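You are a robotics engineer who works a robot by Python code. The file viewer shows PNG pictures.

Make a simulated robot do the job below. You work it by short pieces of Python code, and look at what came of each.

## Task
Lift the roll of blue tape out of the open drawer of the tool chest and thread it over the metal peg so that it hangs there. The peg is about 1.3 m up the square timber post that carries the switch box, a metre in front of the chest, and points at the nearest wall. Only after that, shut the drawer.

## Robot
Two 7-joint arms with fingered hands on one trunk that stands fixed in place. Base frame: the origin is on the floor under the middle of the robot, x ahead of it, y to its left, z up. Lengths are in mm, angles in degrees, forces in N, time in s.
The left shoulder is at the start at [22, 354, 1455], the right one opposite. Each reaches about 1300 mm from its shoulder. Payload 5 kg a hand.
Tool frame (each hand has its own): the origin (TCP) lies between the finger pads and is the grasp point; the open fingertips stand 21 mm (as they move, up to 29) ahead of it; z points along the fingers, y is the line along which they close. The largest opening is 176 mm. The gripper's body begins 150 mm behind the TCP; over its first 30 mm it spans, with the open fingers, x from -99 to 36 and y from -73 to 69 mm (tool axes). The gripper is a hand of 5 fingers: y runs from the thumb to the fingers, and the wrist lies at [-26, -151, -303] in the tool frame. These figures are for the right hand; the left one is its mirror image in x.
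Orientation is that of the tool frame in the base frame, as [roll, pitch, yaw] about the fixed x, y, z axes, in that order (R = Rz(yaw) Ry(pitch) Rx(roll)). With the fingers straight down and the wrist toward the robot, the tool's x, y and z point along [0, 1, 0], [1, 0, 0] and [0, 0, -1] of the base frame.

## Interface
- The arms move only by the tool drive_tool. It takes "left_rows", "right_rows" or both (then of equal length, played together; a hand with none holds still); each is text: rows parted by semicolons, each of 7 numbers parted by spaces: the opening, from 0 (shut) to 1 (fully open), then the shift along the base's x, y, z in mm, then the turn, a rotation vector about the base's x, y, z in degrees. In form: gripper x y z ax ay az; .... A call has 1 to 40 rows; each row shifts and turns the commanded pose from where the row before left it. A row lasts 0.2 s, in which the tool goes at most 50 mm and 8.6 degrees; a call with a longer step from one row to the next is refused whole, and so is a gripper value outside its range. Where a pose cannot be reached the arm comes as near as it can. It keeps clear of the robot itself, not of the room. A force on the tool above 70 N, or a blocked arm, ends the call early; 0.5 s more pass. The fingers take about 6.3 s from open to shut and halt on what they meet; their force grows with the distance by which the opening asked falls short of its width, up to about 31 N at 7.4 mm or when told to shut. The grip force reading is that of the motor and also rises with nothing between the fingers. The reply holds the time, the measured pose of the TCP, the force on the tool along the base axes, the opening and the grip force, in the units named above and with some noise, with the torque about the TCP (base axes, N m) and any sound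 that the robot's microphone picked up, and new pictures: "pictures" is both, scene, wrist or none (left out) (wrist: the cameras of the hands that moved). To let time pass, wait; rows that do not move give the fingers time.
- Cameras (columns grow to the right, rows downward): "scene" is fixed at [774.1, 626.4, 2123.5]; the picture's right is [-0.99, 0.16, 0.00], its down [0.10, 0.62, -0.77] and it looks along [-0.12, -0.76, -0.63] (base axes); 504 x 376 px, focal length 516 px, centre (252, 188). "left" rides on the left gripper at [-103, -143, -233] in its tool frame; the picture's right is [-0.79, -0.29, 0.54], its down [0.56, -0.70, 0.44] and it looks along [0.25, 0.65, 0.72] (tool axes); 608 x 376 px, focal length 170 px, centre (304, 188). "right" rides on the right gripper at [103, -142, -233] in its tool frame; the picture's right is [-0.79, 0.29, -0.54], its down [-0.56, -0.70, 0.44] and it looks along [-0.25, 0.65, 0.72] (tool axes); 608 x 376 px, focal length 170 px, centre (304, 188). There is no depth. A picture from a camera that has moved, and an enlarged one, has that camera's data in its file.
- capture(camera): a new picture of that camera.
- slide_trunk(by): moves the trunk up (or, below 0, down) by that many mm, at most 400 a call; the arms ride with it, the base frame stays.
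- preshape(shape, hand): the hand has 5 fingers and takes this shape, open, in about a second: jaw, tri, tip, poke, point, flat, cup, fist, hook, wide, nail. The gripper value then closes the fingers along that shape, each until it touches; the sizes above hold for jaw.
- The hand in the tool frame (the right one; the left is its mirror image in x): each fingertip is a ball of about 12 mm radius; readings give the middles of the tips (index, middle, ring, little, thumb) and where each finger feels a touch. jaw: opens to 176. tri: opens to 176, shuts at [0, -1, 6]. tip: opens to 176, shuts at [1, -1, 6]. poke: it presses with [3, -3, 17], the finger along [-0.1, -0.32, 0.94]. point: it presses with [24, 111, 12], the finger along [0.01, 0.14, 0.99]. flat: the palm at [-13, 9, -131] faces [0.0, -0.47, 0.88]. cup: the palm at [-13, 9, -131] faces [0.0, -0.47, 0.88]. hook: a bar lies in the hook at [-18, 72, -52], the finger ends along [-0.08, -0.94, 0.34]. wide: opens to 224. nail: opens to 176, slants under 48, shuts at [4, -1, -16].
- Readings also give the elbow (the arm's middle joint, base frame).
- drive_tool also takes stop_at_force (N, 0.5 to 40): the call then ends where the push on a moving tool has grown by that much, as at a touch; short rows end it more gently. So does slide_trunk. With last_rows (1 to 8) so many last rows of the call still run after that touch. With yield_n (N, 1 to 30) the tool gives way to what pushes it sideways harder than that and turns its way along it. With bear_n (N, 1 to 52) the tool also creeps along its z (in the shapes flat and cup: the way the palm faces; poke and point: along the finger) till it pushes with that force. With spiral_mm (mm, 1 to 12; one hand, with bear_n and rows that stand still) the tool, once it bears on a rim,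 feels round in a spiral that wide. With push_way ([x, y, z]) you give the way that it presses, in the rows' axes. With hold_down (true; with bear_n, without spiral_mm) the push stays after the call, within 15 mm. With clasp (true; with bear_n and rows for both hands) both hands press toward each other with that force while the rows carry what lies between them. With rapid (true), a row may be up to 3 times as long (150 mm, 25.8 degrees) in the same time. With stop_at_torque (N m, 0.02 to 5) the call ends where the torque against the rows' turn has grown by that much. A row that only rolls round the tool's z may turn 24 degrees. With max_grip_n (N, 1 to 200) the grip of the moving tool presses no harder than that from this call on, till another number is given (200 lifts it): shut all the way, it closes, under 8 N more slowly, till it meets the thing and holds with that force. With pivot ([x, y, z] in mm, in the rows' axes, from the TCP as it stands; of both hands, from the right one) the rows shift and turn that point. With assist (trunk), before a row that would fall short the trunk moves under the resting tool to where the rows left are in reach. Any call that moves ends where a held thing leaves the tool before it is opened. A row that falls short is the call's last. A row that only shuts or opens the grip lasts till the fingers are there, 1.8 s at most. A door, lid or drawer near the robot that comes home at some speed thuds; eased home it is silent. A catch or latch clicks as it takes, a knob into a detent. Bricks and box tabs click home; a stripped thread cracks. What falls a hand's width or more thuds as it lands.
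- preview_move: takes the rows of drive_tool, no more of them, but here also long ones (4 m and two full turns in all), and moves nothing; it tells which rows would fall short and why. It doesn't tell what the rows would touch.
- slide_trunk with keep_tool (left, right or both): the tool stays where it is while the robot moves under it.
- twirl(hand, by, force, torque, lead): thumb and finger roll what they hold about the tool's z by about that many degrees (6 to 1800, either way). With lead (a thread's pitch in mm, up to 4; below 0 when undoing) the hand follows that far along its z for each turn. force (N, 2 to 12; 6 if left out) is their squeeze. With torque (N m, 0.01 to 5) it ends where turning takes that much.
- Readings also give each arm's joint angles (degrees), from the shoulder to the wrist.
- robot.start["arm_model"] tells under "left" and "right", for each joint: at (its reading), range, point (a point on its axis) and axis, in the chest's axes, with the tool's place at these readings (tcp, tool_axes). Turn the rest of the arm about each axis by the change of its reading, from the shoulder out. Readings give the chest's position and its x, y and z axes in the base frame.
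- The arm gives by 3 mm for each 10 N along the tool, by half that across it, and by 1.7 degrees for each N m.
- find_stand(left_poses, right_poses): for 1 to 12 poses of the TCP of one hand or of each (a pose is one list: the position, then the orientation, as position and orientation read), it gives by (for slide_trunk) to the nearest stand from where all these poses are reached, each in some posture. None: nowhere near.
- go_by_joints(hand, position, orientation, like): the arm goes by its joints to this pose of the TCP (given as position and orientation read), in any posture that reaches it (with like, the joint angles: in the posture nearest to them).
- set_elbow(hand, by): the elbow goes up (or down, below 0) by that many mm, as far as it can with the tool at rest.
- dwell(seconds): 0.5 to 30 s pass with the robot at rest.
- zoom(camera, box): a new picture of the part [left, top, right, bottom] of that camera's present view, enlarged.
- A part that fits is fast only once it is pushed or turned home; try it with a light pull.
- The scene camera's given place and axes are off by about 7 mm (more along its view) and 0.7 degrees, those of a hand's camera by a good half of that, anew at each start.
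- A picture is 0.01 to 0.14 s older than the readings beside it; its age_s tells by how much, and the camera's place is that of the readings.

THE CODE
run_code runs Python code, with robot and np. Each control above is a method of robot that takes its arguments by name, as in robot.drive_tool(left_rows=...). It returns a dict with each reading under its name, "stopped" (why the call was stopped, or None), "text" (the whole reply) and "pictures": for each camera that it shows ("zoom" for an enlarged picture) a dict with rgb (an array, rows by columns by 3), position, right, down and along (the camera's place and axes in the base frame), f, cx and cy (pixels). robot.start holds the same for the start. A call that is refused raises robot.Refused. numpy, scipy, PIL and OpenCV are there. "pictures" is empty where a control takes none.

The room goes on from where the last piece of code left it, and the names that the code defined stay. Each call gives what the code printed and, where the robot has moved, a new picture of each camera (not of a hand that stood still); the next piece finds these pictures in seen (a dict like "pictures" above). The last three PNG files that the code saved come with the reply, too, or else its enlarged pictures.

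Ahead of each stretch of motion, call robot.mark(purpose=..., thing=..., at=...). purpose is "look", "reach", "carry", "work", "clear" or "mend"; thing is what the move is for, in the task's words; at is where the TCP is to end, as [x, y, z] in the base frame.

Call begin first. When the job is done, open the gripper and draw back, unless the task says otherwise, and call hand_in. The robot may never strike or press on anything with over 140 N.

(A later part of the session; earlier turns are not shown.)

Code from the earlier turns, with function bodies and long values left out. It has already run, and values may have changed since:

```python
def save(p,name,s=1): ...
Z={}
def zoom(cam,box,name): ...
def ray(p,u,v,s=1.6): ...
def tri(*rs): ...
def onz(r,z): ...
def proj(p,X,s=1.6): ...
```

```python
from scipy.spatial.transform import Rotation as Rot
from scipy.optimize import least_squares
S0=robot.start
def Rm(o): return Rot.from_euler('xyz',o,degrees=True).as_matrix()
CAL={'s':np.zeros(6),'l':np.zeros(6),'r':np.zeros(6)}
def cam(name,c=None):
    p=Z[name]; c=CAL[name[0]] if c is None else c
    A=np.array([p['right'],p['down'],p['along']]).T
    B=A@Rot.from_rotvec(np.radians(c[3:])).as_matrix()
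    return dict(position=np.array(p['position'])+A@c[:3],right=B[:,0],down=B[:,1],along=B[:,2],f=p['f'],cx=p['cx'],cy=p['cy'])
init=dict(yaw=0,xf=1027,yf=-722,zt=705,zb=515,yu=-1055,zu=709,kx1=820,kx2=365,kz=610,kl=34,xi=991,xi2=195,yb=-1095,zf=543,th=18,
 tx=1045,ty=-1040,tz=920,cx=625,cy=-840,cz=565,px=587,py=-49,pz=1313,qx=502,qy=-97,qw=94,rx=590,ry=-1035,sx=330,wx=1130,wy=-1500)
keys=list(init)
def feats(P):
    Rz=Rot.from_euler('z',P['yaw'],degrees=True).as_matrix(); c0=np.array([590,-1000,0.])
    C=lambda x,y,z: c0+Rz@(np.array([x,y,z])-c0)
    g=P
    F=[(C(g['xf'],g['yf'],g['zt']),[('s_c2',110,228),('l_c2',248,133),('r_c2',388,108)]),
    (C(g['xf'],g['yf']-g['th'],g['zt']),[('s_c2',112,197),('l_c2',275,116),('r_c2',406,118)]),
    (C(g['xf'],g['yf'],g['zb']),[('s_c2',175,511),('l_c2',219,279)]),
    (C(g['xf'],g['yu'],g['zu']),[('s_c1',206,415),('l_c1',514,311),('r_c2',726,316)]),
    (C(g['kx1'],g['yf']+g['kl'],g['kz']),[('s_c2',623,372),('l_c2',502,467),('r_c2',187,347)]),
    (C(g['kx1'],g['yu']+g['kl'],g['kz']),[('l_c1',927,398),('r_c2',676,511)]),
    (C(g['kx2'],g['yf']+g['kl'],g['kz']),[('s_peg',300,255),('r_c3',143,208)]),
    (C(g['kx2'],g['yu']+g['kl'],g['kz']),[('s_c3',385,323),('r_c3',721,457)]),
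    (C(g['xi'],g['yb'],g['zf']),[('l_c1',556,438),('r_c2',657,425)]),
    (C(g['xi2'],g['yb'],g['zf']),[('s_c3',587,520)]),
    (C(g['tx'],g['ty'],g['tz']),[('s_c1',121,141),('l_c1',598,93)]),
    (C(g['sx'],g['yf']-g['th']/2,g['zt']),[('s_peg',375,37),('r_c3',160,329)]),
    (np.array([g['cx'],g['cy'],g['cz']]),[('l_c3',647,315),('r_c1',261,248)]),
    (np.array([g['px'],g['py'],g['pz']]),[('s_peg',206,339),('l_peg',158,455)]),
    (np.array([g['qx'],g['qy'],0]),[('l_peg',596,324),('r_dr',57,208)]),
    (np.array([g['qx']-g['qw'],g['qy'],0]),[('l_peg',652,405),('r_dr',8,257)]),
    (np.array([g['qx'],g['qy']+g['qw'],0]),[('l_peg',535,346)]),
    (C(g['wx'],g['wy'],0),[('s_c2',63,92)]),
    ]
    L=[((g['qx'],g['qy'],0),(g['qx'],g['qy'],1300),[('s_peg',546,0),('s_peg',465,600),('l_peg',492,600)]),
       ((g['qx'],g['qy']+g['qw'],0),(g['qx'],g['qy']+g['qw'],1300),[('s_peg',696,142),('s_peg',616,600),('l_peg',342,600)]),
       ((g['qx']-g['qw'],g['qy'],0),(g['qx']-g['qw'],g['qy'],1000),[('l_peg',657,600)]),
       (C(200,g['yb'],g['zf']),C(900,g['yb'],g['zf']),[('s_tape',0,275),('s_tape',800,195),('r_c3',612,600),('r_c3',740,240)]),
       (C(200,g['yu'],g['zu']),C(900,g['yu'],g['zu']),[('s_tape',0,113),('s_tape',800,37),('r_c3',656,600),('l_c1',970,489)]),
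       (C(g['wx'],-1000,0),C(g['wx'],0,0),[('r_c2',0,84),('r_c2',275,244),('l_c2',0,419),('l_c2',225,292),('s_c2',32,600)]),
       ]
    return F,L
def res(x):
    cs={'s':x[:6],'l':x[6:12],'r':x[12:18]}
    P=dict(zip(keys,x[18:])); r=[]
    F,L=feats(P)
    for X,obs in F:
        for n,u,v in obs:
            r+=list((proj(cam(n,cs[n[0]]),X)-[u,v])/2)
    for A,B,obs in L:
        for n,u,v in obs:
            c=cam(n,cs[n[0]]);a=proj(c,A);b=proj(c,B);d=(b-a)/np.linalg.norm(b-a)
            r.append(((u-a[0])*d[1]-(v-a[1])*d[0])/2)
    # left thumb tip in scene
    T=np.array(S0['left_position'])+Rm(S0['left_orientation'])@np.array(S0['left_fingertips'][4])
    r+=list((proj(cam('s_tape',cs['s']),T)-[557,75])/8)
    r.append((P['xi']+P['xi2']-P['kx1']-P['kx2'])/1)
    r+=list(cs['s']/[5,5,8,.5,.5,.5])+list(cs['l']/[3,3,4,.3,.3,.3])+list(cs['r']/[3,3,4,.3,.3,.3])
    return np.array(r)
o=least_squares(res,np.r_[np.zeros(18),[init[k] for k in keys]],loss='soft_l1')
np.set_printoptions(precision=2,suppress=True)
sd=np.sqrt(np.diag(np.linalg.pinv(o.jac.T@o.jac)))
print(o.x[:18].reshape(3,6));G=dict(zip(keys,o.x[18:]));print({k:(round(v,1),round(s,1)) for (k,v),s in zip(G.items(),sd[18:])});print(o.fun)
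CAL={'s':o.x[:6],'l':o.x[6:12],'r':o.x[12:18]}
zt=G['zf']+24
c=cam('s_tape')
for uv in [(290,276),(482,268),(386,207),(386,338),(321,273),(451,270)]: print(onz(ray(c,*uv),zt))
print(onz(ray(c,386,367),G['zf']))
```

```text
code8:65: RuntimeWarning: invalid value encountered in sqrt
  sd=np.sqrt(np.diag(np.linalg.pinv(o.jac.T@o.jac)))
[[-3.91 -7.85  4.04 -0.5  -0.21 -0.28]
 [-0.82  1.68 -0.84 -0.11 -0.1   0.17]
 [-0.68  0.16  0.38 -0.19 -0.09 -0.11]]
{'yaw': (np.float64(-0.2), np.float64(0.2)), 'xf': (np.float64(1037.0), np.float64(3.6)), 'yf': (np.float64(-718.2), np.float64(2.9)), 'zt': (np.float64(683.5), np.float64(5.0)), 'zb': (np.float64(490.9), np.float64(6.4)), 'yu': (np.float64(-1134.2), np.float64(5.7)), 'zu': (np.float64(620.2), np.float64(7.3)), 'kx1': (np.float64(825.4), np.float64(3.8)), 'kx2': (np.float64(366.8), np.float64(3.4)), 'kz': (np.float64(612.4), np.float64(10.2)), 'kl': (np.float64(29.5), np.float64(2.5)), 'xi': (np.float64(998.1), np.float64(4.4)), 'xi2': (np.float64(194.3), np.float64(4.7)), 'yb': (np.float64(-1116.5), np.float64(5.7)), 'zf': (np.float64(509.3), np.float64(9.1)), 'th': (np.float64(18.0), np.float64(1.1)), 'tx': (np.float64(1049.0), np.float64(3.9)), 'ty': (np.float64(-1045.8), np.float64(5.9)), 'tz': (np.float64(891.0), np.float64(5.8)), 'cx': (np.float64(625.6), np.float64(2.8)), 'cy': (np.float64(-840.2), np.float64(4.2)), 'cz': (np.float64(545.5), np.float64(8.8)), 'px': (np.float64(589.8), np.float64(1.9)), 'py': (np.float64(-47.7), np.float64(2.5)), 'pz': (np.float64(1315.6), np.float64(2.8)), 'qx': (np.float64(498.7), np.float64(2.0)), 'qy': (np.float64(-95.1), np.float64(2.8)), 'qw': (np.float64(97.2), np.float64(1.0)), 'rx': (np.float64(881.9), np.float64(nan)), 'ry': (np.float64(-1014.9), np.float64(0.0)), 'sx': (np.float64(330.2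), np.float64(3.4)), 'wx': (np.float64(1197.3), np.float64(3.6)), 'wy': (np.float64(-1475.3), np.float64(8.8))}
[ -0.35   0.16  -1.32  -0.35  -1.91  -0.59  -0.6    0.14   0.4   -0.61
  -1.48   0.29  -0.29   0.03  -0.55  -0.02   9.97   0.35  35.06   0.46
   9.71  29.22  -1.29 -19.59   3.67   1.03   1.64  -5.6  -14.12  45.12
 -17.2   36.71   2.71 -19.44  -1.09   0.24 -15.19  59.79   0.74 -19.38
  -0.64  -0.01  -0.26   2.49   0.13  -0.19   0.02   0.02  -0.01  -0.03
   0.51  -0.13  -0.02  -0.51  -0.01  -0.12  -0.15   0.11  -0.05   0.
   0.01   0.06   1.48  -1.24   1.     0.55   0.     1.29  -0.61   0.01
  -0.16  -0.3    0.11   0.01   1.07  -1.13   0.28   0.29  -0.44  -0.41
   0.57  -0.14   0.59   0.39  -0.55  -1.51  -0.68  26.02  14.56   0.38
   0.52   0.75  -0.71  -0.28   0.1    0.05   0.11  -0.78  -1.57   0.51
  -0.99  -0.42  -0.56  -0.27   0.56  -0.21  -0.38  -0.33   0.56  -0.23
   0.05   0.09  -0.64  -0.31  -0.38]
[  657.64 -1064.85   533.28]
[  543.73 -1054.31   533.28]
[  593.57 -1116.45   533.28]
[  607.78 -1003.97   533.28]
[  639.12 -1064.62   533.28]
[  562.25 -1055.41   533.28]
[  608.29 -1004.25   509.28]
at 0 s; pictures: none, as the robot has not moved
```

```python
feats0=feats
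def feats(P):
    F,L=feats0(P)
    dz=np.array([0,0,P['zu']-P['zb']])
    F[5]=(F[5][0]+dz,F[5][1]);F[7]=(F[7][0]+dz,F[7][1])
    return F,L
init['wx']=1190
o=least_squares(res,np.r_[np.zeros(18),[init[k] for k in keys]],loss='soft_l1')
sd=np.sqrt(np.abs(np.diag(np.linalg.pinv(o.jac.T@o.jac))))
print(o.x[:18].reshape(3,6));G=dict(zip(keys,o.x[18:]));print({k:(round(float(v),1),round(float(s),1)) for (k,v),s in zip(G.items(),sd[18:])});print(o.fun)
CAL={'s':o.x[:6],'l':o.x[6:12],'r':o.x[12:18]};X0=o.x.copy()
zt=G['zf']+24
c=cam('s_tape')
for uv in [(290,276),(482,268),(386,207),(386,338),(321,273),(451,270)]: print(onz(ray(c,*uv),zt))
print(onz(ray(c,386,367),G['zf']))
o_,d_=ray(cam('s_peg'),576,338); print('peg base',o_+d_*(G['qx']-o_[0])/d_[0])
```

```text
[[-2.93  0.65  9.14 -0.05 -0.23 -0.19]
 [-2.71 -0.44 -4.73  0.03  0.02  0.23]
 [ 0.1   0.97  2.12 -0.12 -0.12 -0.18]]
{'yaw': (-0.2, 0.2), 'xf': (1033.3, 3.7), 'yf': (-719.9, 3.0), 'zt': (693.3, 4.5), 'zb': (507.6, 5.7), 'yu': (-1060.7, 3.9), 'zu': (696.9, 5.2), 'kx1': (825.0, 3.3), 'kx2': (367.2, 3.4), 'kz': (592.5, 5.1), 'kl': (26.5, 1.3), 'xi': (991.8, 4.2), 'xi2': (200.1, 4.3), 'yb': (-1108.0, 4.8), 'zf': (531.0, 6.8), 'th': (16.9, 1.0), 'tx': (1046.2, 4.0), 'ty': (-1047.5, 5.5), 'tz': (898.9, 5.4), 'cx': (624.0, 2.9), 'cy': (-837.8, 4.3), 'cz': (561.0, 7.8), 'px': (590.1, 1.9), 'py': (-47.4, 3.2), 'pz': (1317.1, 2.9), 'qx': (499.1, 2.1), 'qy': (-96.5, 3.4), 'qw': (97.3, 1.0), 'rx': (783.4, 0.0), 'ry': (-1166.9, 0.0), 'sx': (332.2, 3.5), 'wx': (1197.2, 3.5), 'wy': (-1497.5, 7.6)}
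[ 0.38 -0.23 -0.55 -0.31 -0.18 -0.47  0.1   0.66  0.31 -0.11 -0.23  0.14
 -0.5  -2.99  0.36 -1.8   0.15  0.23  0.1   0.68 -0.31  0.13 -0.28  0.7
 -0.49  7.81  0.18 -0.03  1.81 -0.24  0.63 -0.59  0.64  0.48  0.58  0.03
  0.9  -0.06  0.49 -0.25 -1.77 -0.21  0.54  1.59 -0.58 -0.17  0.2   0.27
 -0.08 -0.41 -0.33 -0.19  0.14  0.38 -0.02 -0.44 -0.59  0.41  0.07 -0.01
 -0.01 -0.09  1.19 -1.01  0.8   0.54 -0.24  1.44 -0.94  0.04 -0.34  0.04
  0.05  0.    0.32 -0.47  0.26 -0.31  0.19 -0.65  0.5  -0.26  0.62  0.1
 -0.58 -0.38  0.57 -1.51 -0.57  0.19  0.04  0.21 -1.03  0.25 -0.17 -0.18
 -0.36 -0.59  0.13  1.14 -0.1  -0.46 -0.38 -0.9  -0.15 -1.18  0.09  0.05
  0.76  0.03  0.32  0.53 -0.41 -0.4  -0.59]
[  657.39 -1056.24   555.04]
[  544.81 -1045.63   555.04]
[  593.97 -1107.64   555.04]
[ 608.2  -995.53  555.04]
[  639.08 -1055.99   555.04]
[  563.11 -1046.74   555.04]
[ 608.67 -996.29  531.04]
peg base [ 499.05  -47.46 1301.04]
at 0 s; pictures: none, as the robot has not moved
```

```python
R0=np.array([[0,1,0],[1,0,0],[0,0,-1.]]).T
def rot(ax,a): return Rot.from_euler(ax,a,degrees=True).as_matrix()
def Rg(th,roll=0,yaw=0): return rot('z',yaw)@rot('y',-roll)@rot('x',-th)@R0
def eul(R): return Rot.from_matrix(R).as_euler('xyz',degrees=True)
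def rv(Ra,Rb): return np.degrees(Rot.from_matrix(Rb@Ra.T).as_rotvec())
print(Rg(55,4))
def Rhang(Rgr,psi,tilt=0):
    # ring frame at grasp: y'=+x, m=-y, n=-z
    A=np.array([[1,0,0],[0,-1,0],[0,0,-1.]]).T
    s,c=np.sin(np.radians(psi)),np.cos(np.radians(psi))
    B=np.array([[0,-s,c],[0,c,s],[-1,0,0]]).T
    return rot('y',-tilt)@B@A.T@Rgr
pg=np.array([601,-1043,559.])
for th in (45,55):
    print(robot.find_stand(right_poses=[list(pg)+list(eul(Rg(th,4)))])['text'])
for psi in (-30,0,20,45):
    print(psi,robot.find_stand(right_poses=[[x,-47,1290]+list(eul(Rhang(Rg(55,4),psi))) for x in (535,650)])['text'])
p0=np.array(S0['right_position']);Rs=Rm(S0['right_orientation'])
def row(g,d,w): return ' '.join('%.3f'%v for v in [g,*d,*w])
r=robot.preview_move(right_rows=row(.8,pg-p0,rv(Rs,Rg(55,4))));print(r)
zoom('scene',[290,20,450,200],'s_fore')
```

```text
[[ 0.06  1.    0.04]
 [ 0.57  0.   -0.82]
 [-0.82  0.07 -0.57]]
by: -300.0
by: -300.0
-30 by: -200.0
0 by: -500.0
20 by: -600.0
45 by: -200.0
{'stopped': None, 'text': 'every row is in reach\nright fingertips at the last pose, as now bent (base frame): [[695.0, -1048.0, 555.0], [693.0, -1066.0, 578.0], [691.0, -1078.0, 606.0], [684.0, -1067.0, 646.0], [494.0, -1054.0, 546.0]]', 'every row is in reach': '', 'right fingertips at the last pose, as now bent (base frame)': [[695.0, -1048.0, 555.0], [693.0, -1066.0, 578.0], [691.0, -1078.0, 606.0], [684.0, -1067.0, 646.0], [494.0, -1054.0, 546.0]], 'pictures': {}}
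s_fore (376, 504, 3) 1079.0 5.5 350.9
at 0 s; pictures: scene, s_fore.png
```

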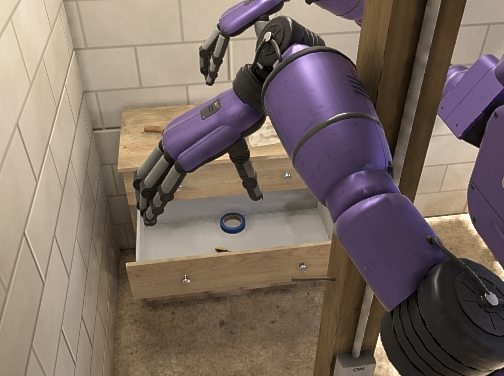

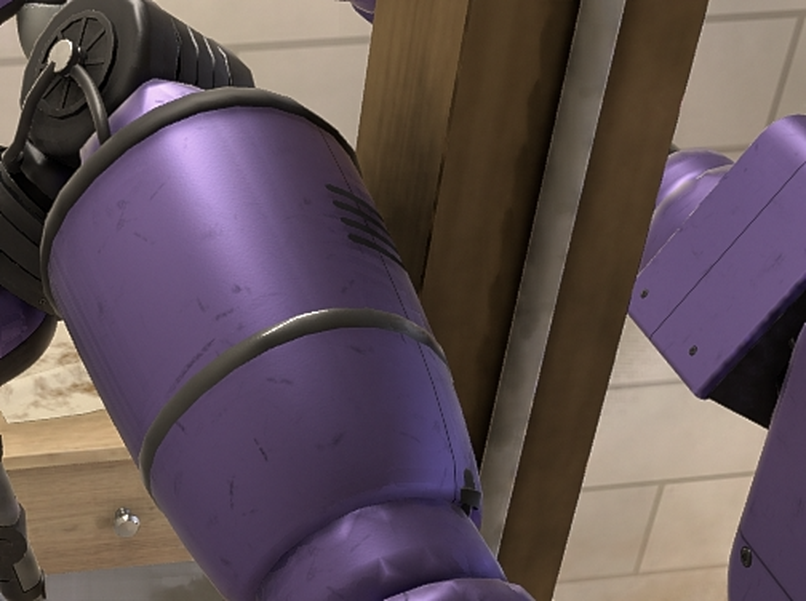

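```python
AM=S0['arm_model']
CH=np.array(S0['chest position']);CA=np.array(S0['chest axes']).T
def fk(q,side='right',ch=None):
    m=AM[side];R=np.eye(3);t=np.zeros(3);pts=[]
    ch=CH if ch is None else ch
    for i in range(7):
        p=np.array(m['point'][i]);a=np.array(m['axis'][i]);a=a/np.linalg.norm(a)
        pts.append(R@p+t)
        Ri=Rot.from_rotvec(a*np.radians(q[i]-m['at'][i])).as_matrix()
        t=R@(p-Ri@p)+t;R=R@Ri
    tcp=R@np.array(m['tcp'])+t;Rt=R@np.array(m['tool_axes']).T
    return ch+CA@tcp,CA@Rt,np.array([ch+CA@p for p in pts])
def ik(p,R,q0,side='right',w=0.02):
    lo,hi=np.array(AM[side]['range']).T
    def f(q):
        P,Q,_=fk(q,side);return np.r_[P-p,rv(Q,R)*8,(q-q0)*w]
    o=least_squares(f,np.clip(q0,lo+1,hi-1),bounds=(lo,hi));return o.x,np.linalg.norm(o.fun[:6])
np.set_printoptions(precision=1,suppress=True,linewidth=160)
q0=np.array(S0['right_joint angles'])
def follow(pa,Ra,pb,Rb,q,n=10):
    w=rv(Ra,Rb)
    for t in np.linspace(0,1,n+1)[1:]:
        q,e=ik(pa+(pb-pa)*t,Rot.from_rotvec(np.radians(w*t)).as_matrix()@Ra,q)
    return q,e
qg,e=follow(p0,Rs,pg,Rg(55,4),q0);print(qg,e,fk(qg)[2][3])
pm=np.array([720,-450,1200.])
for psi in (-60,-30,0,20,45):
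    Rh=Rhang(Rg(55,4),psi)
    a=np.array([650,-47,1300.]);b=np.array([535,-47,1280.])
    q,e=follow(pg,Rg(55,4),pm,Rh,qg);q1,e1=follow(pm,Rh,a,Rh,q,5);q2,e2=follow(a,Rh,b,Rh,q1,3)
    print(psi,np.linalg.norm(rv(Rg(55,4),Rh)),q1,round(e1),q2,round(e2),fk(q2)[2][3],fk(q2)[2][5])
    rows=';'.join([row(.8,pg-p0,rv(Rs,Rg(55,4))),row(.6,pm-pg,rv(Rg(55,4),Rh)),row(.6,a-pm,[0,0,0]),row(.6,b-a,[0,0,0])])
    print(robot.preview_move(right_rows=rows)['text'])
```

```text
[ 13.1  34.4 -15.   32.9 -79.1 -21.6  75. ] 0.05882074887262244 [ 149.3 -627.7 1055.7]
-60 138.59037789072914 [ 88.1  31.8 -90.3  73.5 164.  -73.6 -54.9] 0 [ 86.9  41.5 -91.5  95.6 162.4 -61.2 -53.1] 0 [ 420.4 -657.1 1429.9] [ 719.1 -305.5 1399.7]
right hand would fall short: row 2 (row 2: joint 6 at its end (1 is at the shoulder); short by 16.0 mm and 3.0 degrees; another posture of the arm reaches the last pose; with assist the robot looks for a place from which the rows are in reach)
right fingertips at the last pose, as now bent (base frame): [[525.0, 32.0, 1331.0], [549.0, 39.0, 1314.0], [577.0, 44.0, 1303.0], [617.0, 33.0, 1309.0], [516.0, -139.0, 1225.0]]
-30 158.90941882100088 [ 73.1  31.3 -81.2  69.4   0.4  79.2 101.9] 0 [ 68.6  41.3 -81.7  91.2  -0.1  67.8  98.3] 0 [ 395.6 -655.8 1312. ] [ 719.1 -330.7 1254.4]
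right hand would fall short: row 2, 3 (row 2: joint 6 at its end (1 is at the shoulder); short by 139.0 mm and 26.0 degrees; another posture of the arm reaches the last pose; with assist the robot looks for a place from which the rows are in reach)
right fingertips at the last pose, as now bent (base frame): [[525.0, -6.0, 1367.0], [549.0, 9.0, 1356.0], [577.0, 18.0, 1349.0], [617.0, 6.0, 1348.0], [516.0, -101.0, 1190.0]]
0 180.0 [  62.7   22.4  -76.6   58.2 -164.   -95.1  -96.4] 0 [  58.    32.8  -79.7   81.1 -164.   -85.3 -105.1] 0 [ 397.4 -593.5 1225.2] [ 719.1 -279.9 1116. ]
right hand would fall short: row 2, 3, 4 (row 2: the arm is stretched; short by 656.0 mm and 135.0 degrees; another posture of the arm reaches the last pose; with assist the robot looks for a place from which the rows are in reach)
right fingertips at the last pose, as now bent (base frame): [[525.0, -56.0, 1379.0], [549.0, -38.0, 1377.0], [577.0, -27.0, 1375.0], [617.0, -37.0, 1369.0], [516.0, -50.0, 1178.0]]
20 165.89395573943364 [  54.6   10.8  -62.5   46.6 -164.  -107.9  -98.4] 0 [  47.4   22.   -67.6   72.  -164.   -97.9 -108.7] 0 [ 380.  -509.5 1140.8] [ 719.1 -209.8 1046.2]
right hand would fall short: row 2, 3, 4 (row 2: the arm is stretched; short by 614.0 mm and 116.0 degrees; another posture of the arm reaches the last pose; with assist the robot looks for a place from which the rows are in reach)
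right fingertips at the last pose, as now bent (base frame): [[525.0, -91.0, 1372.0], [549.0, -73.0, 1377.0], [577.0, -61.0, 1379.0], [617.0, -69.0, 1369.0], [516.0, -16.0, 1185.0]]
45 148.60028519008097 [  46.5   -0.6  -44.9   44.2 -164.  -115.   -98.9] 39 [  39.9    5.4  -53.2   59.2 -164.  -114.3 -108.4] 0 [ 357.5 -371.3 1083.3] [719.1 -95.7 999.3]
right hand would fall short: row 2, 3, 4 (row 2: the arm is stretched; short by 534.0 mm and 90.0 degrees; another posture of the arm reaches the last pose; with assist the robot looks for a place from which the rows are in reach)
right fingertips at the last pose, as now bent (base frame): [[525.0, -127.0, 1348.0], [549.0, -112.0, 1360.0], [577.0, -103.0, 1366.0], [617.0, -106.0, 1354.0], [516.0, 20.0, 1210.0]]
at 0 s; pictures: scene
```

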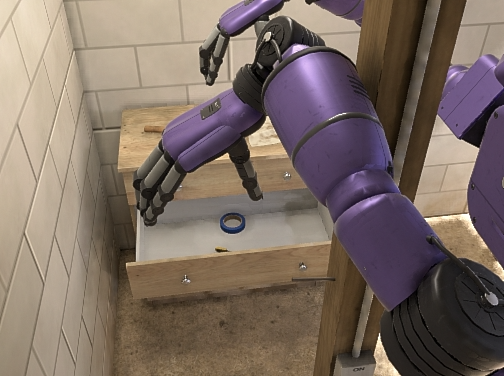

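```python
def handpts(gap):
    y=gap/2+12; zt=7+9*np.sin(np.pi*gap/176)
    P=[]
    def seg(a,b,r,n,name):
        for t in np.linspace(0,1,n): P.append((np.array(a)*(1-t)+np.array(b)*t,r,name))
    for x,xm,dz,ym,zm,nm in [(11,20,0,60,-122,'index'),(-19,-17,0,65,-120,'middle'),(-48,-52,-7,58,-125,'ring'),(-75,-86,-36,42,-135,'little')]:
        pip=[xm,50+gap*.33-(12 if nm=='little' else 0),-52+dz*.7]
        seg([x,y,zt+dz],[x,y,zt+dz],12,1,nm+'tip');seg([x*.8+xm*.2,y*.8+pip[1]*.2,(zt+dz)*.8+pip[2]*.2],pip,14,4,nm);seg(pip,[xm,ym,zm],15,6,nm)
    seg([0,-y,zt-2],[0,-y,zt-2],12,1,'thumbtip');seg([0,-y-3,-30],[0,-55,-150],20,7,'thumb')
    for x in(-76,11): seg([x,44,-150],[x,-66,-201],25,6,'body')
    seg([-26,-100,-235],[-26,-151,-303],60,3,'wrist')
    c=np.array([103,-142,-233.]);seg(c,c-50*np.array([-.25,.65,.72]),25,3,'cam')
    return P
BOX={'floor':([190,-1120,500],[1000,-737,531]),'back':([190,-1120,500],[1000,-1108,680]),'front':([160,-750,507],[1033,-720,694]),
 'upper':([160,-1490,697],[1033,-1061,880]),'top':([146,-1490,875],[1046,-1047,899]),'knob1':([349,-1061,764],[385,-1032,800]),'knob2':([807,-1061,764],[843,-1032,800]),
 'side':([185,-1120,507],[200,-737,670]),'clamp':([560,-905,531],[725,-800,562]),'post':([402,-97,0],[499,1,2600]),'wall':([1197,-2000,0],[1300,2000,3000])}
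def clear(p,R,gap,skip=()):
    out={}
    for q,r,nm in handpts(gap):
        X=p+R@q
        for b,(lo,hi) in BOX.items():
            if b in skip: continue
            d=np.linalg.norm(np.maximum(0,np.maximum(np.array(lo)-X,X-np.array(hi))))-r
            if b not in out or d<out[b][0]: out[b]=(round(float(d)),nm)
    return {k:v for k,v in out.items() if v[0]<70}
C=np.array([601,-1051,543.])
def gpose(th,yaw,roll):
    R=Rg(th,roll,yaw)
    p=C-R@np.array([-2,0,15.]); p[2]=531+13.5-(R@np.array([11,68,16.]))[2]
    return p,R
for th,yaw in [(30,20),(35,20),(40,15),(40,20),(45,15),(50,10)]:
    p,R=gpose(th,yaw,1)
    print(th,yaw,p,clear(p,R,136),clear(p,R,100))
    print('   ',robot.preview_move(right_rows=row(.8,p-p0,rv(Rs,R)))['text'].split('\n')[0], follow(p0,Rs,p,R,q0))
    for psi in(-30,-10):
        Rh=Rhang(Rg(th,1),psi)
        for x in (630,530):
            q,e=ik(np.array([x,-47,1295.]),Rh,np.array([70,30,-80,70,0,80,100.]));print('      ',psi,x,q,round(e),fk(q)[2][3])
```

```text
30 20 [  597.6 -1042.4   562.7] {'floor': (4, 'indextip'), 'back': (21, 'thumbtip'), 'upper': (2, 'body'), 'top': (23, 'wrist'), 'knob1': (11, 'wrist'), 'clamp': (59, 'index')} {'floor': (2, 'indextip'), 'back': (23, 'littletip'), 'upper': (1, 'little'), 'top': (23, 'wrist'), 'knob1': (11, 'wrist'), 'clamp': (63, 'index')}
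    every row is in reach (array([  20.7,   36.5,   26.8,   20.4,   81. ,  -33.6, -125.1]), np.float64(0.04661201914047631))
       -30 630 [ 72.9  13.7 -82.3  44.3   3.  107.7 113.5] 0 [ 495.2 -436.7 1311.5]
       -30 530 [ 70.3  25.9 -83.6  71.7   2.7  92.9 110.4] 0 [ 461.1 -538.8 1299.1]
       -10 630 [ 64.1   8.  -65.1  39.5   0.  115.  108.3] 10 [ 477.2 -389.8 1248.2]
       -10 530 [ 63.3  20.4 -77.5  65.8   7.3 102.2  99. ] 0 [ 454.3 -494.1 1243.6]
35 20 [  597.3 -1041.4   562.7] {'floor': (4, 'indextip'), 'back': (21, 'thumbtip'), 'upper': (13, 'little'), 'top': (49, 'wrist'), 'knob1': (24, 'wrist'), 'clamp': (54, 'index')} {'floor': (2, 'indextip'), 'back': (26, 'thumbtip'), 'upper': (10, 'little'), 'top': (49, 'wrist'), 'knob1': (24, 'wrist'), 'clamp': (58, 'index')}
    every row is in reach (array([  14.9,   34.1,   25.6,   29. ,   83.7,  -28.9, -125.1]), np.float64(0.030246392693389756))
       -30 630 [ 73.1  17.8 -82.2  50.5   2.  101.9 110.6] 0 [ 488.7 -471.6 1314.9]
       -30 530 [ 70.4  29.  -83.   75.6   1.7  88.2 108. ] 0 [ 451.4 -563.6 1303.7]
       -10 630 [ 67.1  11.4 -75.5  42.    7.6 112.  101.1] 0 [ 482.5 -417.8 1267.5]
       -10 530 [ 62.7  23.6 -76.8  69.9   6.8  97.5  96.2] 0 [ 444.2 -521.1 1242.9]
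40 15 [  597.9 -1040.3   562.6] {'floor': (4, 'indextip'), 'back': (28, 'thumbtip'), 'front': (59, 'cam'), 'upper': (17, 'little'), 'knob1': (57, 'wrist'), 'clamp': (54, 'index')} {'floor': (2, 'indextip'), 'back': (29, 'littletip'), 'front': (59, 'cam'), 'upper': (15, 'little'), 'knob1': (57, 'wrist'), 'clamp': (56, 'index')}
    every row is in reach (array([ 13.7,  49. , -38.4,  36.5,  43.9,   6.7, -22.8]), np.float64(0.03869225953269063))
       -30 630 [ 73.1  21.6 -81.9  56.3   1.   96.1 107.9] 0 [ 480.3 -504.  1317.9]
       -30 530 [ 70.4  32.  -82.4  79.6   0.7  83.5 105.7] 0 [ 440.3 -587.7 1307.9]
       -10 630 [ 66.3  15.8 -75.2  48.7   7.  105.8  97.8] 0 [ 474.  -455.1 1263.2]
       -10 530 [ 61.8  26.8 -76.1  73.9   6.4  92.7  93.4] 0 [ 432.5 -547.2 1242. ]
40 20 [  597.  -1040.6   562.6] {'floor': (4, 'indextip'), 'back': (22, 'thumbtip'), 'upper': (23, 'little'), 'knob1': (39, 'wrist'), 'clamp': (49, 'index')} {'floor': (2, 'indextip'), 'back': (26, 'thumbtip'), 'upper': (19, 'little'), 'knob1': (39, 'wrist'), 'clamp': (53, 'index')}
    every row is in reach (array([  11.8,   32.1,   25.6,   33.3,   87.9,  -24.4, -130.4]), np.float64(0.03478866931472435))
       -30 630 [ 73.1  21.6 -81.9  56.3   1.   96.1 107.9] 0 [ 480.3 -504.  1317.9]
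       -30 530 [ 70.4  32.  -82.4  79.6   0.7  83.5 105.7] 0 [ 440.3 -587.7 1307.9]
       -10 630 [ 66.3  15.8 -75.2  48.7   7.  105.8  97.8] 0 [ 474.  -455.1 1263.2]
       -10 530 [ 61.8  26.8 -76.1  73.9   6.4  92.7  93.4] 0 [ 432.5 -547.2 1242. ]
45 15 [  597.7 -1039.4   562.4] {'floor': (4, 'indextip'), 'back': (28, 'thumbtip'), 'front': (47, 'cam'), 'upper': (26, 'little'), 'clamp': (48, 'index')} {'floor': (2, 'indextip'), 'back': (31, 'thumbtip'), 'front': (47, 'cam'), 'upper': (23, 'little'), 'clamp': (50, 'index')}
    every row is in reach (array([  8.5,  42.9, -17.6,  38. ,  32.9,   4.8, -32.4]), np.float64(0.018045086836738587))
       -30 630 [ 73.   25.3 -81.4  61.8   0.   90.4 105.4] 0 [ 470.  -534.2 1320.6]
       -30 530 [ 70.2  35.1 -81.7  83.6  -0.2  78.6 103.5] 0 [ 427.8 -610.8 1311.6]
       -10 630 [ 65.3  19.7 -74.7  54.7   6.6  99.8  94.7] 0 [ 463.3 -489.  1259.4]
       -10 530 [ 60.9  30.  -75.3  78.    6.1  87.8  90.6] 0 [ 419.2 -572.1 1241.1]
50 10 [  598.6 -1038.4   562. ] {'floor': (4, 'indextip'), 'back': (35, 'thumbtip'), 'front': (18, 'cam'), 'upper': (29, 'little'), 'clamp': (44, 'index')} {'floor': (2, 'indextip'), 'back': (31, 'ringtip'), 'front': (18, 'cam'), 'upper': (27, 'little'), 'clamp': (45, 'index')}
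    every row is in reach (array([  7.8,  30.9,  10.9,  39.3,   3. ,   1.1, -31.9]), np.float64(0.007946727954814638))
       -30 630 [ 72.8  28.8 -80.9  67.1  -0.9  84.8 103. ] 0 [ 458.2 -562.5 1322.8]
       -30 530 [ 69.9  38.1 -80.9  87.6  -1.1  73.7 101.3] 0 [ 414.  -632.9 1314.8]
       -10 630 [ 64.2  23.5 -74.1  60.5   6.2  93.9  91.7] 0 [ 450.9 -520.1 1255.8]
       -10 530 [ 59.7  33.  -74.4  82.1   6.   82.9  87.7] 0 [ 404.6 -595.9 1240. ]
at 0 s; pictures: scene
```

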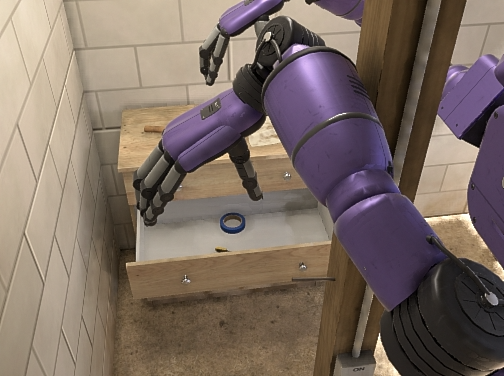

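```python
from scipy.interpolate import PchipInterpolator
from scipy.spatial.transform import Slerp
cmd=dict(p=p0.copy(),R=Rs.copy(),g=1.0)
def plan(wps,g=None,step=42,ang=7,nmin=2,gspan=(0,1)):
    ps=[cmd['p']]+[np.array(w[0],float) for w in wps];Rr=[cmd['R']]+[w[1] for w in wps]
    L=np.r_[0,np.cumsum([max(np.linalg.norm(ps[i+1]-ps[i])/step,np.linalg.norm(rv(Rr[i],Rr[i+1]))/ang,1e-3) for i in range(len(wps))])]
    n=max(nmin,int(np.ceil(L[-1]))+(3 if L[-1]>3 else 1))
    v=np.minimum(1,np.minimum(np.arange(1,n+1),np.arange(n,0,-1))/4.);s=np.minimum(np.cumsum(v)/v.sum()*L[-1],L[-1])
    P=PchipInterpolator(L,np.array(ps))(s);Q=Slerp(L,Rot.from_matrix(np.array(Rr)))(s).as_matrix()
    g=cmd['g'] if g is None else g
    Gs=cmd['g']+(g-cmd['g'])*np.clip((np.arange(1,n+1)/n-gspan[0])/(gspan[1]-gspan[0]),0,1)
    return list(zip(P,Q,Gs))
def rows(pl):
    p,R=cmd['p'],cmd['R'];out=[]
    for P,Q,g in pl: out.append(row(g,P-p,rv(R,Q)));p,R=P,Q
    return ';'.join(out)
def check(pl,skip=()):
    m={}
    for P,Q,g in pl:
        for k,v in clear(P,Q,g*176,skip).items():
            if k not in m or v[0]<m[k][0]: m[k]=v
    print(len(pl),m,robot.preview_move(right_rows=rows(pl))['text'].split('\n')[0]);return m
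def go(pl,**kw):
    global last
    last=robot.drive_tool(right_rows=rows(pl),**kw)
    if last['stopped']: cmd.update(p=np.array(last['right_position']),R=Rm(last['right_orientation']),g=pl[-1][2])
    else: cmd.update(p=pl[-1][0],R=pl[-1][1],g=pl[-1][2])
    print(last['text']);print('cmd',cmd['p'],eul(cmd['R']));return last
pg,RG=gpose(38,20,1)
pre=pg+np.array([-15,85,115])
pl=plan([(pre,RG)],g=0.82)
m=check(pl)
if all(v[0]>25 for v in m.values()):
    robot.mark(purpose='reach',thing='roll of blue tape',at=[float(v) for v in pg])
    go(pl)
```

```text
22 {'upper': (64, 'thumbtip')} every row is in reach
time: 0.5
left_position: [751.1, -146.4, 1464.2]
left_orientation: [-180.0, -0.2, 90.1]
left_contact_force: [0.0, 1.5, -4.2]
left_torque: [-0.23, 0.09, -0.04]
left_finger_gap: 175.8
left_grip_force: 0.0
left_shape: jaw
left_fingertips: [[-11.3, 99.9, 6.3], [18.8, 100.0, 7.6], [48.4, 101.4, 0.0], [74.9, 97.8, -32.1], [0.0, -100.9, 4.8]]
left_joint angles: [111.7, -0.7, -78.0, 77.1, 71.0, -97.8, 74.8]
left_elbow: [484.2, 314.0, 1642.6]
right_position: [596.9, -716.2, 1423.5]
right_orientation: [178.9, -2.1, 89.1]
right_contact_force: [-12.4, -8.1, 2.9]
right_torque: [0.74, -1.89, -0.62]
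right_finger_gap: 175.7
right_grip_force: 0.0
right_shape: jaw
right_fingertips: [[10.7, 100.2, 5.9], [-18.6, 99.1, 7.4], [-47.8, 100.0, 0.0], [-75.4, 98.5, -31.6], [-0.1, -100.9, 3.7]]
right_joint angles: [32.5, 81.5, 9.7, 108.4, 83.8, -94.9, 18.9]
right_elbow: [85.3, -846.0, 1415.7]
right joints allow a turn about the tool's z of: [40.0, -80.0]
trunk travel left (down, up): [-613.0, 188.0]
chest position: [23.8, 0.1, 1453.6]
chest axes: [[0.9997, 0.0005, -0.0225], [-0.0005, 1.0, 0.0002], [0.0225, -0.0002, 0.9997]]
stops so far: 1, the hardest at 113 N
stopped in row 1 (right hand): the force on the tool passed its limit at 113 N (the readings are from after the stop); the commanded pose is now the measured one
cmd [ 596.9 -716.2 1423.5] [178.9  -2.1  89.1]
at 1 s; hardest force stop 113 N; pictures: scene, right, left
```

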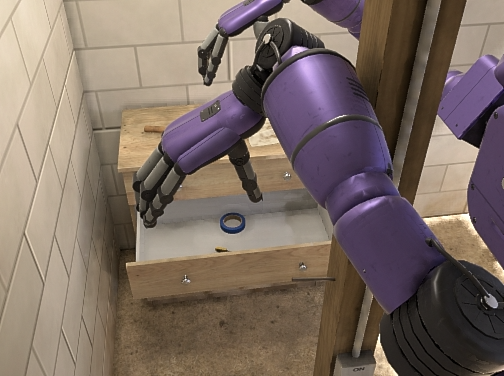

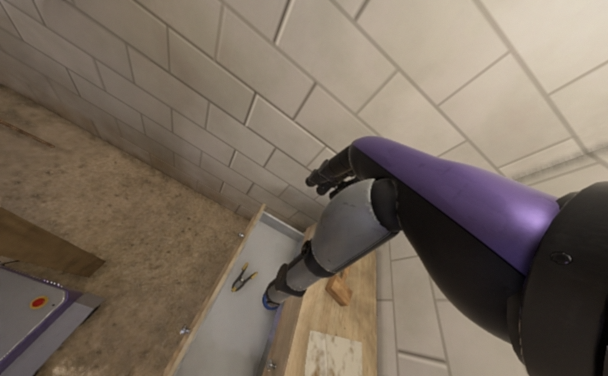

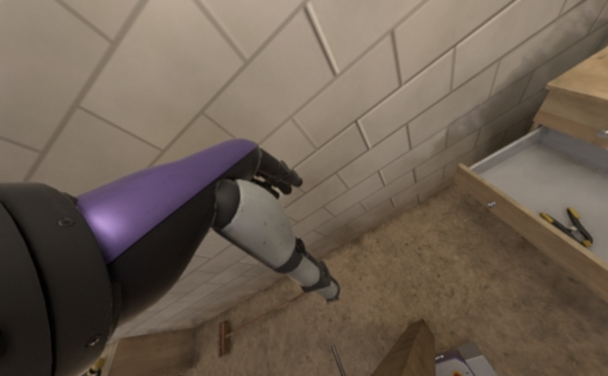

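```python
print(rows(pl)[:300])
r=robot.dwell(seconds=0.5);print(r['text'])
zoom('scene',[180,0,380,110],'s_rh')
save(robot.capture(camera='right')['pictures']['right'],'right.png',2.0)
```

```text
0.992 -5.622 -6.509 -7.642 -2.381 1.319 0.677;0.984 -0.244 -6.219 -19.684 -0.990 -0.204 0.513;0.975 -0.366 -9.328 -29.527 -1.485 -0.306 0.770;0.967 -0.488 -12.437 -39.369 -1.980 -0.407 1.026;0.959 -0.488 -12.437 -39.369 -1.980 -0.407 1.026;0.951 -0.488 -12.437 -39.369 -1.980 -0.407 1.026;0.943 -0.48
time: 1.0
left_position: [751.3, -145.3, 1467.5]
left_orientation: [179.7, 0.1, 90.2]
left_contact_force: [0.3, -1.1, -0.5]
left_mean force: [-0.28, -0.05, 0.1]
left_torque: [0.02, -0.02, 0.02]
left_finger_gap: 175.9
left_grip_force: 0.1
left_shape: jaw
left_fingertips: [[-11.3, 99.9, 6.3], [18.8, 100.0, 7.6], [48.4, 101.4, 0.0], [74.9, 97.8, -32.1], [0.0, -100.9, 4.8]]
left_joint angles: [111.8, -0.6, -77.9, 77.3, 70.9, -97.8, 74.9]
left_elbow: [482.8, 312.0, 1646.8]
right_position: [594.6, -714.5, 1424.1]
right_orientation: [179.6, -1.5, 89.2]
right_contact_force: [0.3, -0.1, -0.3]
right_mean force: [-0.59, -0.14, -0.21]
right_torque: [-0.02, 0.04, -0.01]
right_finger_gap: 176.1
right_grip_force: 0.0
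right_shape: jaw
right_fingertips: [[10.7, 100.2, 5.9], [-19.3, 99.2, 7.0], [-47.8, 101.1, -0.3], [-75.4, 98.5, -31.6], [-0.1, -100.9, 3.7]]
right_joint angles: [36.0, 79.8, 7.7, 108.4, 82.5, -97.6, 18.5]
right_elbow: [101.5, -844.4, 1408.7]
trunk travel left (down, up): [-613.0, 188.0]
chest position: [22.8, -1.1, 1455.3]
chest axes: [[0.9998, 0.0005, -0.0221], [-0.0005, 1.0, 0.0002], [0.0221, -0.0002, 0.9998]]
stops so far: 1, the hardest at 113 N
s_rh (376, 504, 3) 1301.6 181.4 473.8
at 1 s; pictures: scene, left, s_rh.png, right.png
```

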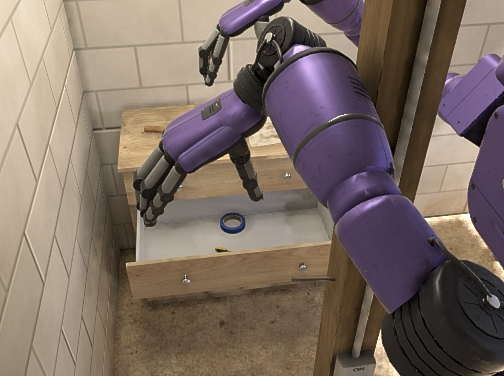

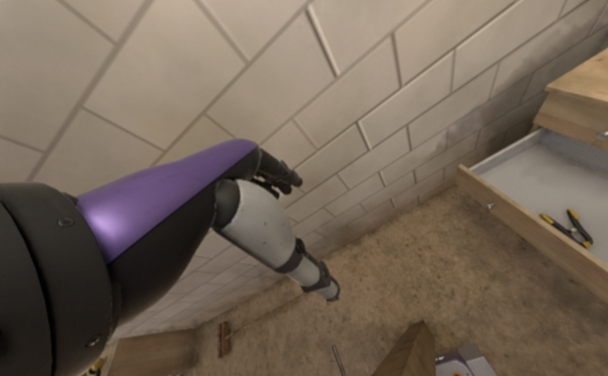

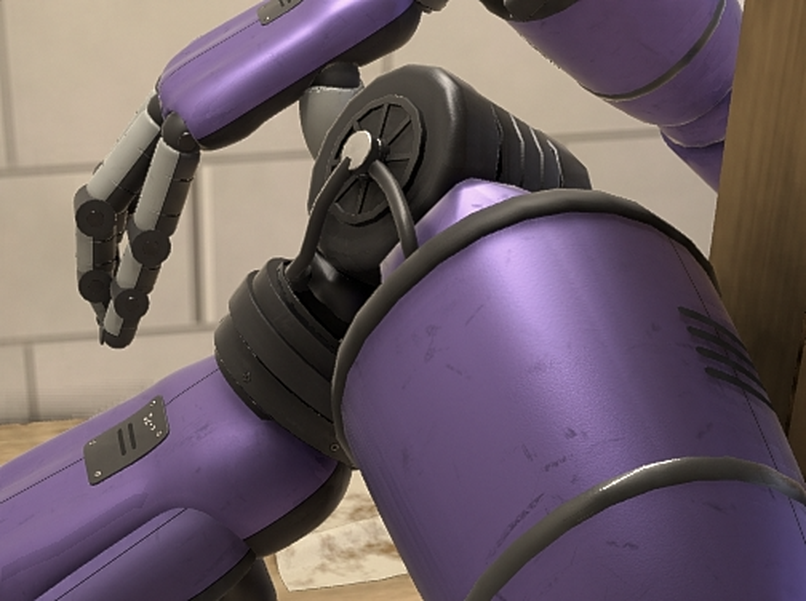

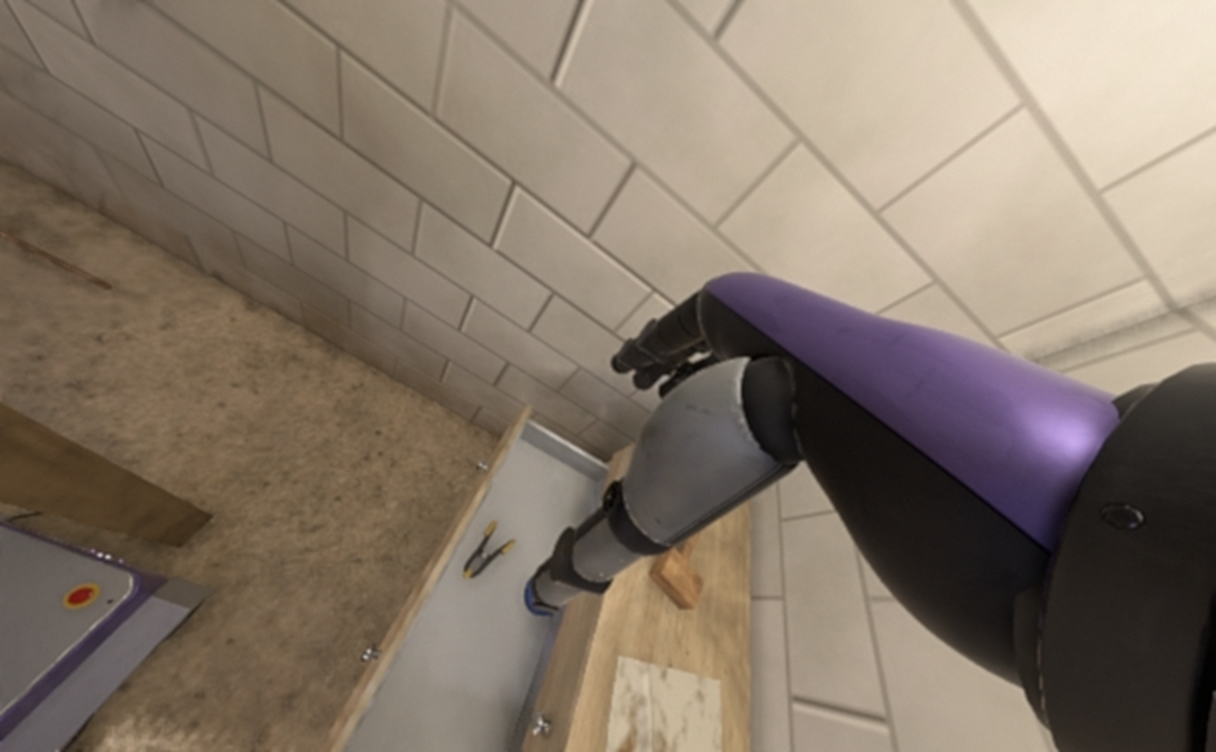

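```python
last=r
cmd.update(p=np.array(r['right_position']),R=Rm(r['right_orientation']),g=1.0)
qn=np.array(r['right_joint angles'])
print(fk(qn)[0]-cmd['p'],rv(fk(qn)[1],cmd['R']),fk(qn)[2][3])
OFF=cmd['p']-fk(qn)[0]
def jpath(qa,qb,gap=176,off=np.zeros(3)):
    A=fk(qa)[0];B=fk(qb)[0];u=(B-A)/np.linalg.norm(B-A);dev=0;m={};zmin=1e9
    for t in np.linspace(0,1,21):
        P,Q,pts=fk(qa+(qb-qa)*t);dev=max(dev,np.linalg.norm(np.cross(P-A,u)));zmin=min(zmin,P[2])
        for k,v in clear(P+off,Q,gap).items():
            if k not in m or v[0]<m[k][0]: m[k]=v+(round(t,2),)
    return round(dev),round(zmin),m
pre=pg+np.array([-15,110,170])
sol=[]
for q3 in (-80,-60,-40,-20,0,20,40):
    for w in ([80,-30,-120],[-90,30,50],[-80,-30,70],[90,30,-100],[0,-30,0]):
        lo,hi=np.array(AM['right']['range']).T
        def f(q):
            P,Q,_=fk(q);return np.r_[P-pre,rv(Q,RG)*8,(q[2]-q3)*5]
        o=least_squares(f,np.r_[15,40,q3,45,w],bounds=(lo,hi))
        if o.cost<1 and not any(np.abs(o.x-s).max()<2 for s in sol):
            sol.append(o.x);print(o.x,fk(o.x)[2][3],jpath(qn,o.x))
```

```text
[-19.3  -1.1   8.7] [ 0.   0.9 -0.1] [ 101.4 -846.  1408.4]
[ 29.2  79.2 -80.   85.1 149.1  23.3 -99.8] [  90.8 -837.5 1345.5] (269, 733, {})
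[ 29.3  79.2 -80.   85.1 -30.8 -23.3  80.2] [  90.8 -837.5 1345.6] (212, 733, {'top': (53, 'ringtip', np.float64(0.85))})
[  12.9   78.1  -60.    85.1  153.2   21.5 -108.2] [  70.2 -835.7 1328. ] (263, 733, {})
[ 12.9  78.1 -60.   85.1 -26.7 -21.5  71.7] [  70.2 -835.7 1328.1] (209, 733, {'top': (48, 'ringtip', np.float64(0.85)), 'upper': (68, 'ringtip', np.float64(0.85))})
[  -2.2   75.1  -40.    85.1  160.3   19.6 -121.1] [  44.4 -830.3 1303. ] (262, 733, {})
[ -2.2  75.1 -40.   85.1 -19.7 -19.5  58.8] [  44.5 -830.3 1303.1] (200, 733, {'top': (45, 'ringtip', np.float64(0.85)), 'upper': (64, 'ringtip', np.float64(0.85))})
[-14.1  68.7 -20.   85.1  -4.6 -17.8  34.4] [   8.2 -814.4 1259.6] (181, 733, {'top': (52, 'ringtip', np.float64(0.8)), 'upper': (68, 'ringtip', np.float64(0.85))})
[-19.   55.6  -0.   85.1  22.8 -20.2  -9.9] [ -36.1 -765.8 1177.1] (160, 733, {})
[ -19.    55.6    0.    85.1 -157.2   20.3  170.1] [ -36.1 -765.8 1177. ] (367, 733, {})
[-14.1  36.   20.   85.1  39.2 -32.  -52.3] [ -42.9 -657.7 1062.9] (167, 733, {})
[ -14.1   36.    20.    85.1 -140.8   32.1  127.8] [ -42.9 -657.7 1062.9] (370, 733, {})
[ -2.2  17.4  40.   85.1  37.7 -46.7 -80.8] [  29.8 -526.1  985.2] (181, 733, {})
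[  -2.2   17.4   40.    85.1 -142.3   46.8   99.2] [  29.8 -526.1  985.2] (392, 733, {'upper': (58, 'thumbtip', np.float64(0.9)), 'top': (41, 'thumbtip', np.float64(0.9))})
at 1 s; pictures: none, as the robot has not moved
```

```python
def ik3(p,R,q3,qi):
    lo,hi=np.array(AM['right']['range']).T
    def f(q):
        P,Q,_=fk(q);return np.r_[P-p,rv(Q,R)*8,(q[2]-q3)*5]
    o=least_squares(f,np.array(qi,float),bounds=(lo,hi));return o.x,o.cost
pre=pg+np.array([-15,95,115])
qb,c=ik3(pre-OFF,RG,0,[-10,50,0,70,25,-20,-15]);j=jpath(qn,qb,176,OFF);print(qb,c,j)
if all(v[0]>30 for v in j[2].values()):
    robot.mark(purpose='reach',thing='roll of blue tape',at=[float(v) for v in pg])
    last=robot.go_by_joints(hand='right',position=[float(v) for v in pre],orientation=[float(v) for v in eul(RG)],like=[float(v) for v in qb])
    print(last['text']);cmd.update(p=pre.copy(),R=RG.copy());print(pre,eul(RG))
```

```text
[-17.8  51.9  -0.   78.9  27.5 -15.5 -18.8] 1.254298039134176e-25 (178, 686, {'top': (69, 'littletip', np.float64(0.8))})
time: 6.3
left_position: [750.9, -145.4, 1467.4]
left_orientation: [179.9, -0.2, 90.2]
left_contact_force: [0.7, 0.5, 0.1]
left_torque: [0.01, 0.05, 0.0]
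left_finger_gap: 175.9
left_grip_force: 0.1
left_shape: jaw
left_fingertips: [[-11.3, 99.9, 6.3], [18.8, 100.0, 7.6], [48.4, 101.4, 0.0], [74.9, 97.8, -32.1], [0.0, -100.9, 4.8]]
left_joint angles: [111.8, -0.7, -77.9, 77.0, 71.0, -97.9, 74.7]
left_elbow: [484.4, 312.5, 1644.1]
right_position: [581.1, -945.9, 678.2]
right_orientation: [178.5, 37.8, 108.9]
right_contact_force: [-1.1, -0.2, 0.0]
right_torque: [0.01, -0.07, 0.08]
right_finger_gap: 176.1
right_grip_force: 0.0
right_shape: jaw
right_fingertips: [[10.7, 100.2, 5.9], [-19.3, 99.2, 7.0], [-47.8, 101.1, -0.3], [-75.4, 98.5, -31.6], [-0.1, -100.9, 3.7]]
right_joint angles: [-16.4, 51.2, -0.3, 78.0, 28.0, -15.0, -19.9]
right_elbow: [-30.2, -743.3, 1145.6]
trunk travel left (down, up): [-613.0, 188.0]
chest position: [22.4, -0.9, 1454.9]
chest axes: [[0.9998, 0.0004, -0.0218], [-0.0004, 1.0, 0.0002], [0.0218, -0.0002, 0.9998]]
stops so far: 1, the hardest at 113 N
[ 582.1 -945.9  677.7] [178.7  38.  109.2]
at 6 s; pictures: scene, right
```

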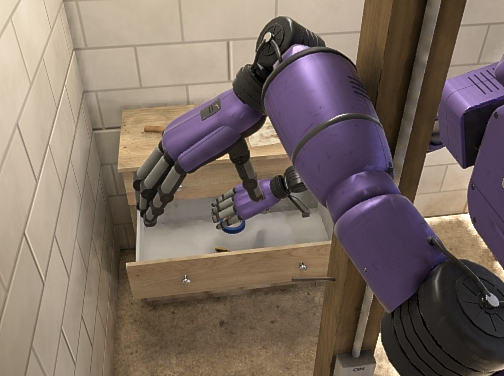

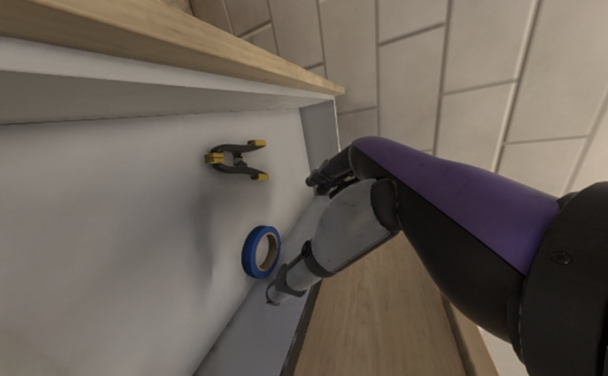

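```python
q=np.array(last['right_joint angles']);print(fk(q)[0]-last['right_position'],RG.T@(fk(q)[0]-last['right_position']))
zoom('right',[225,215,300,290],'r_t2')
zoom('scene',[200,150,325,245],'s_t2')
zoom('right',[180,75,360,200],'r_t3')
```

```text
[-7.5  0.   8.5] [-3.2 -6.9 -8.4]
r_t2 (376, 608, 3) 851.2 512.1 -135.4
s_t2 (376, 504, 3) 2044.4 210.4 150.4
r_t3 (376, 608, 3) 510.7 406.3 339.9
at 6 s; pictures: r_t2.png, s_t2.png, r_t3.png
```

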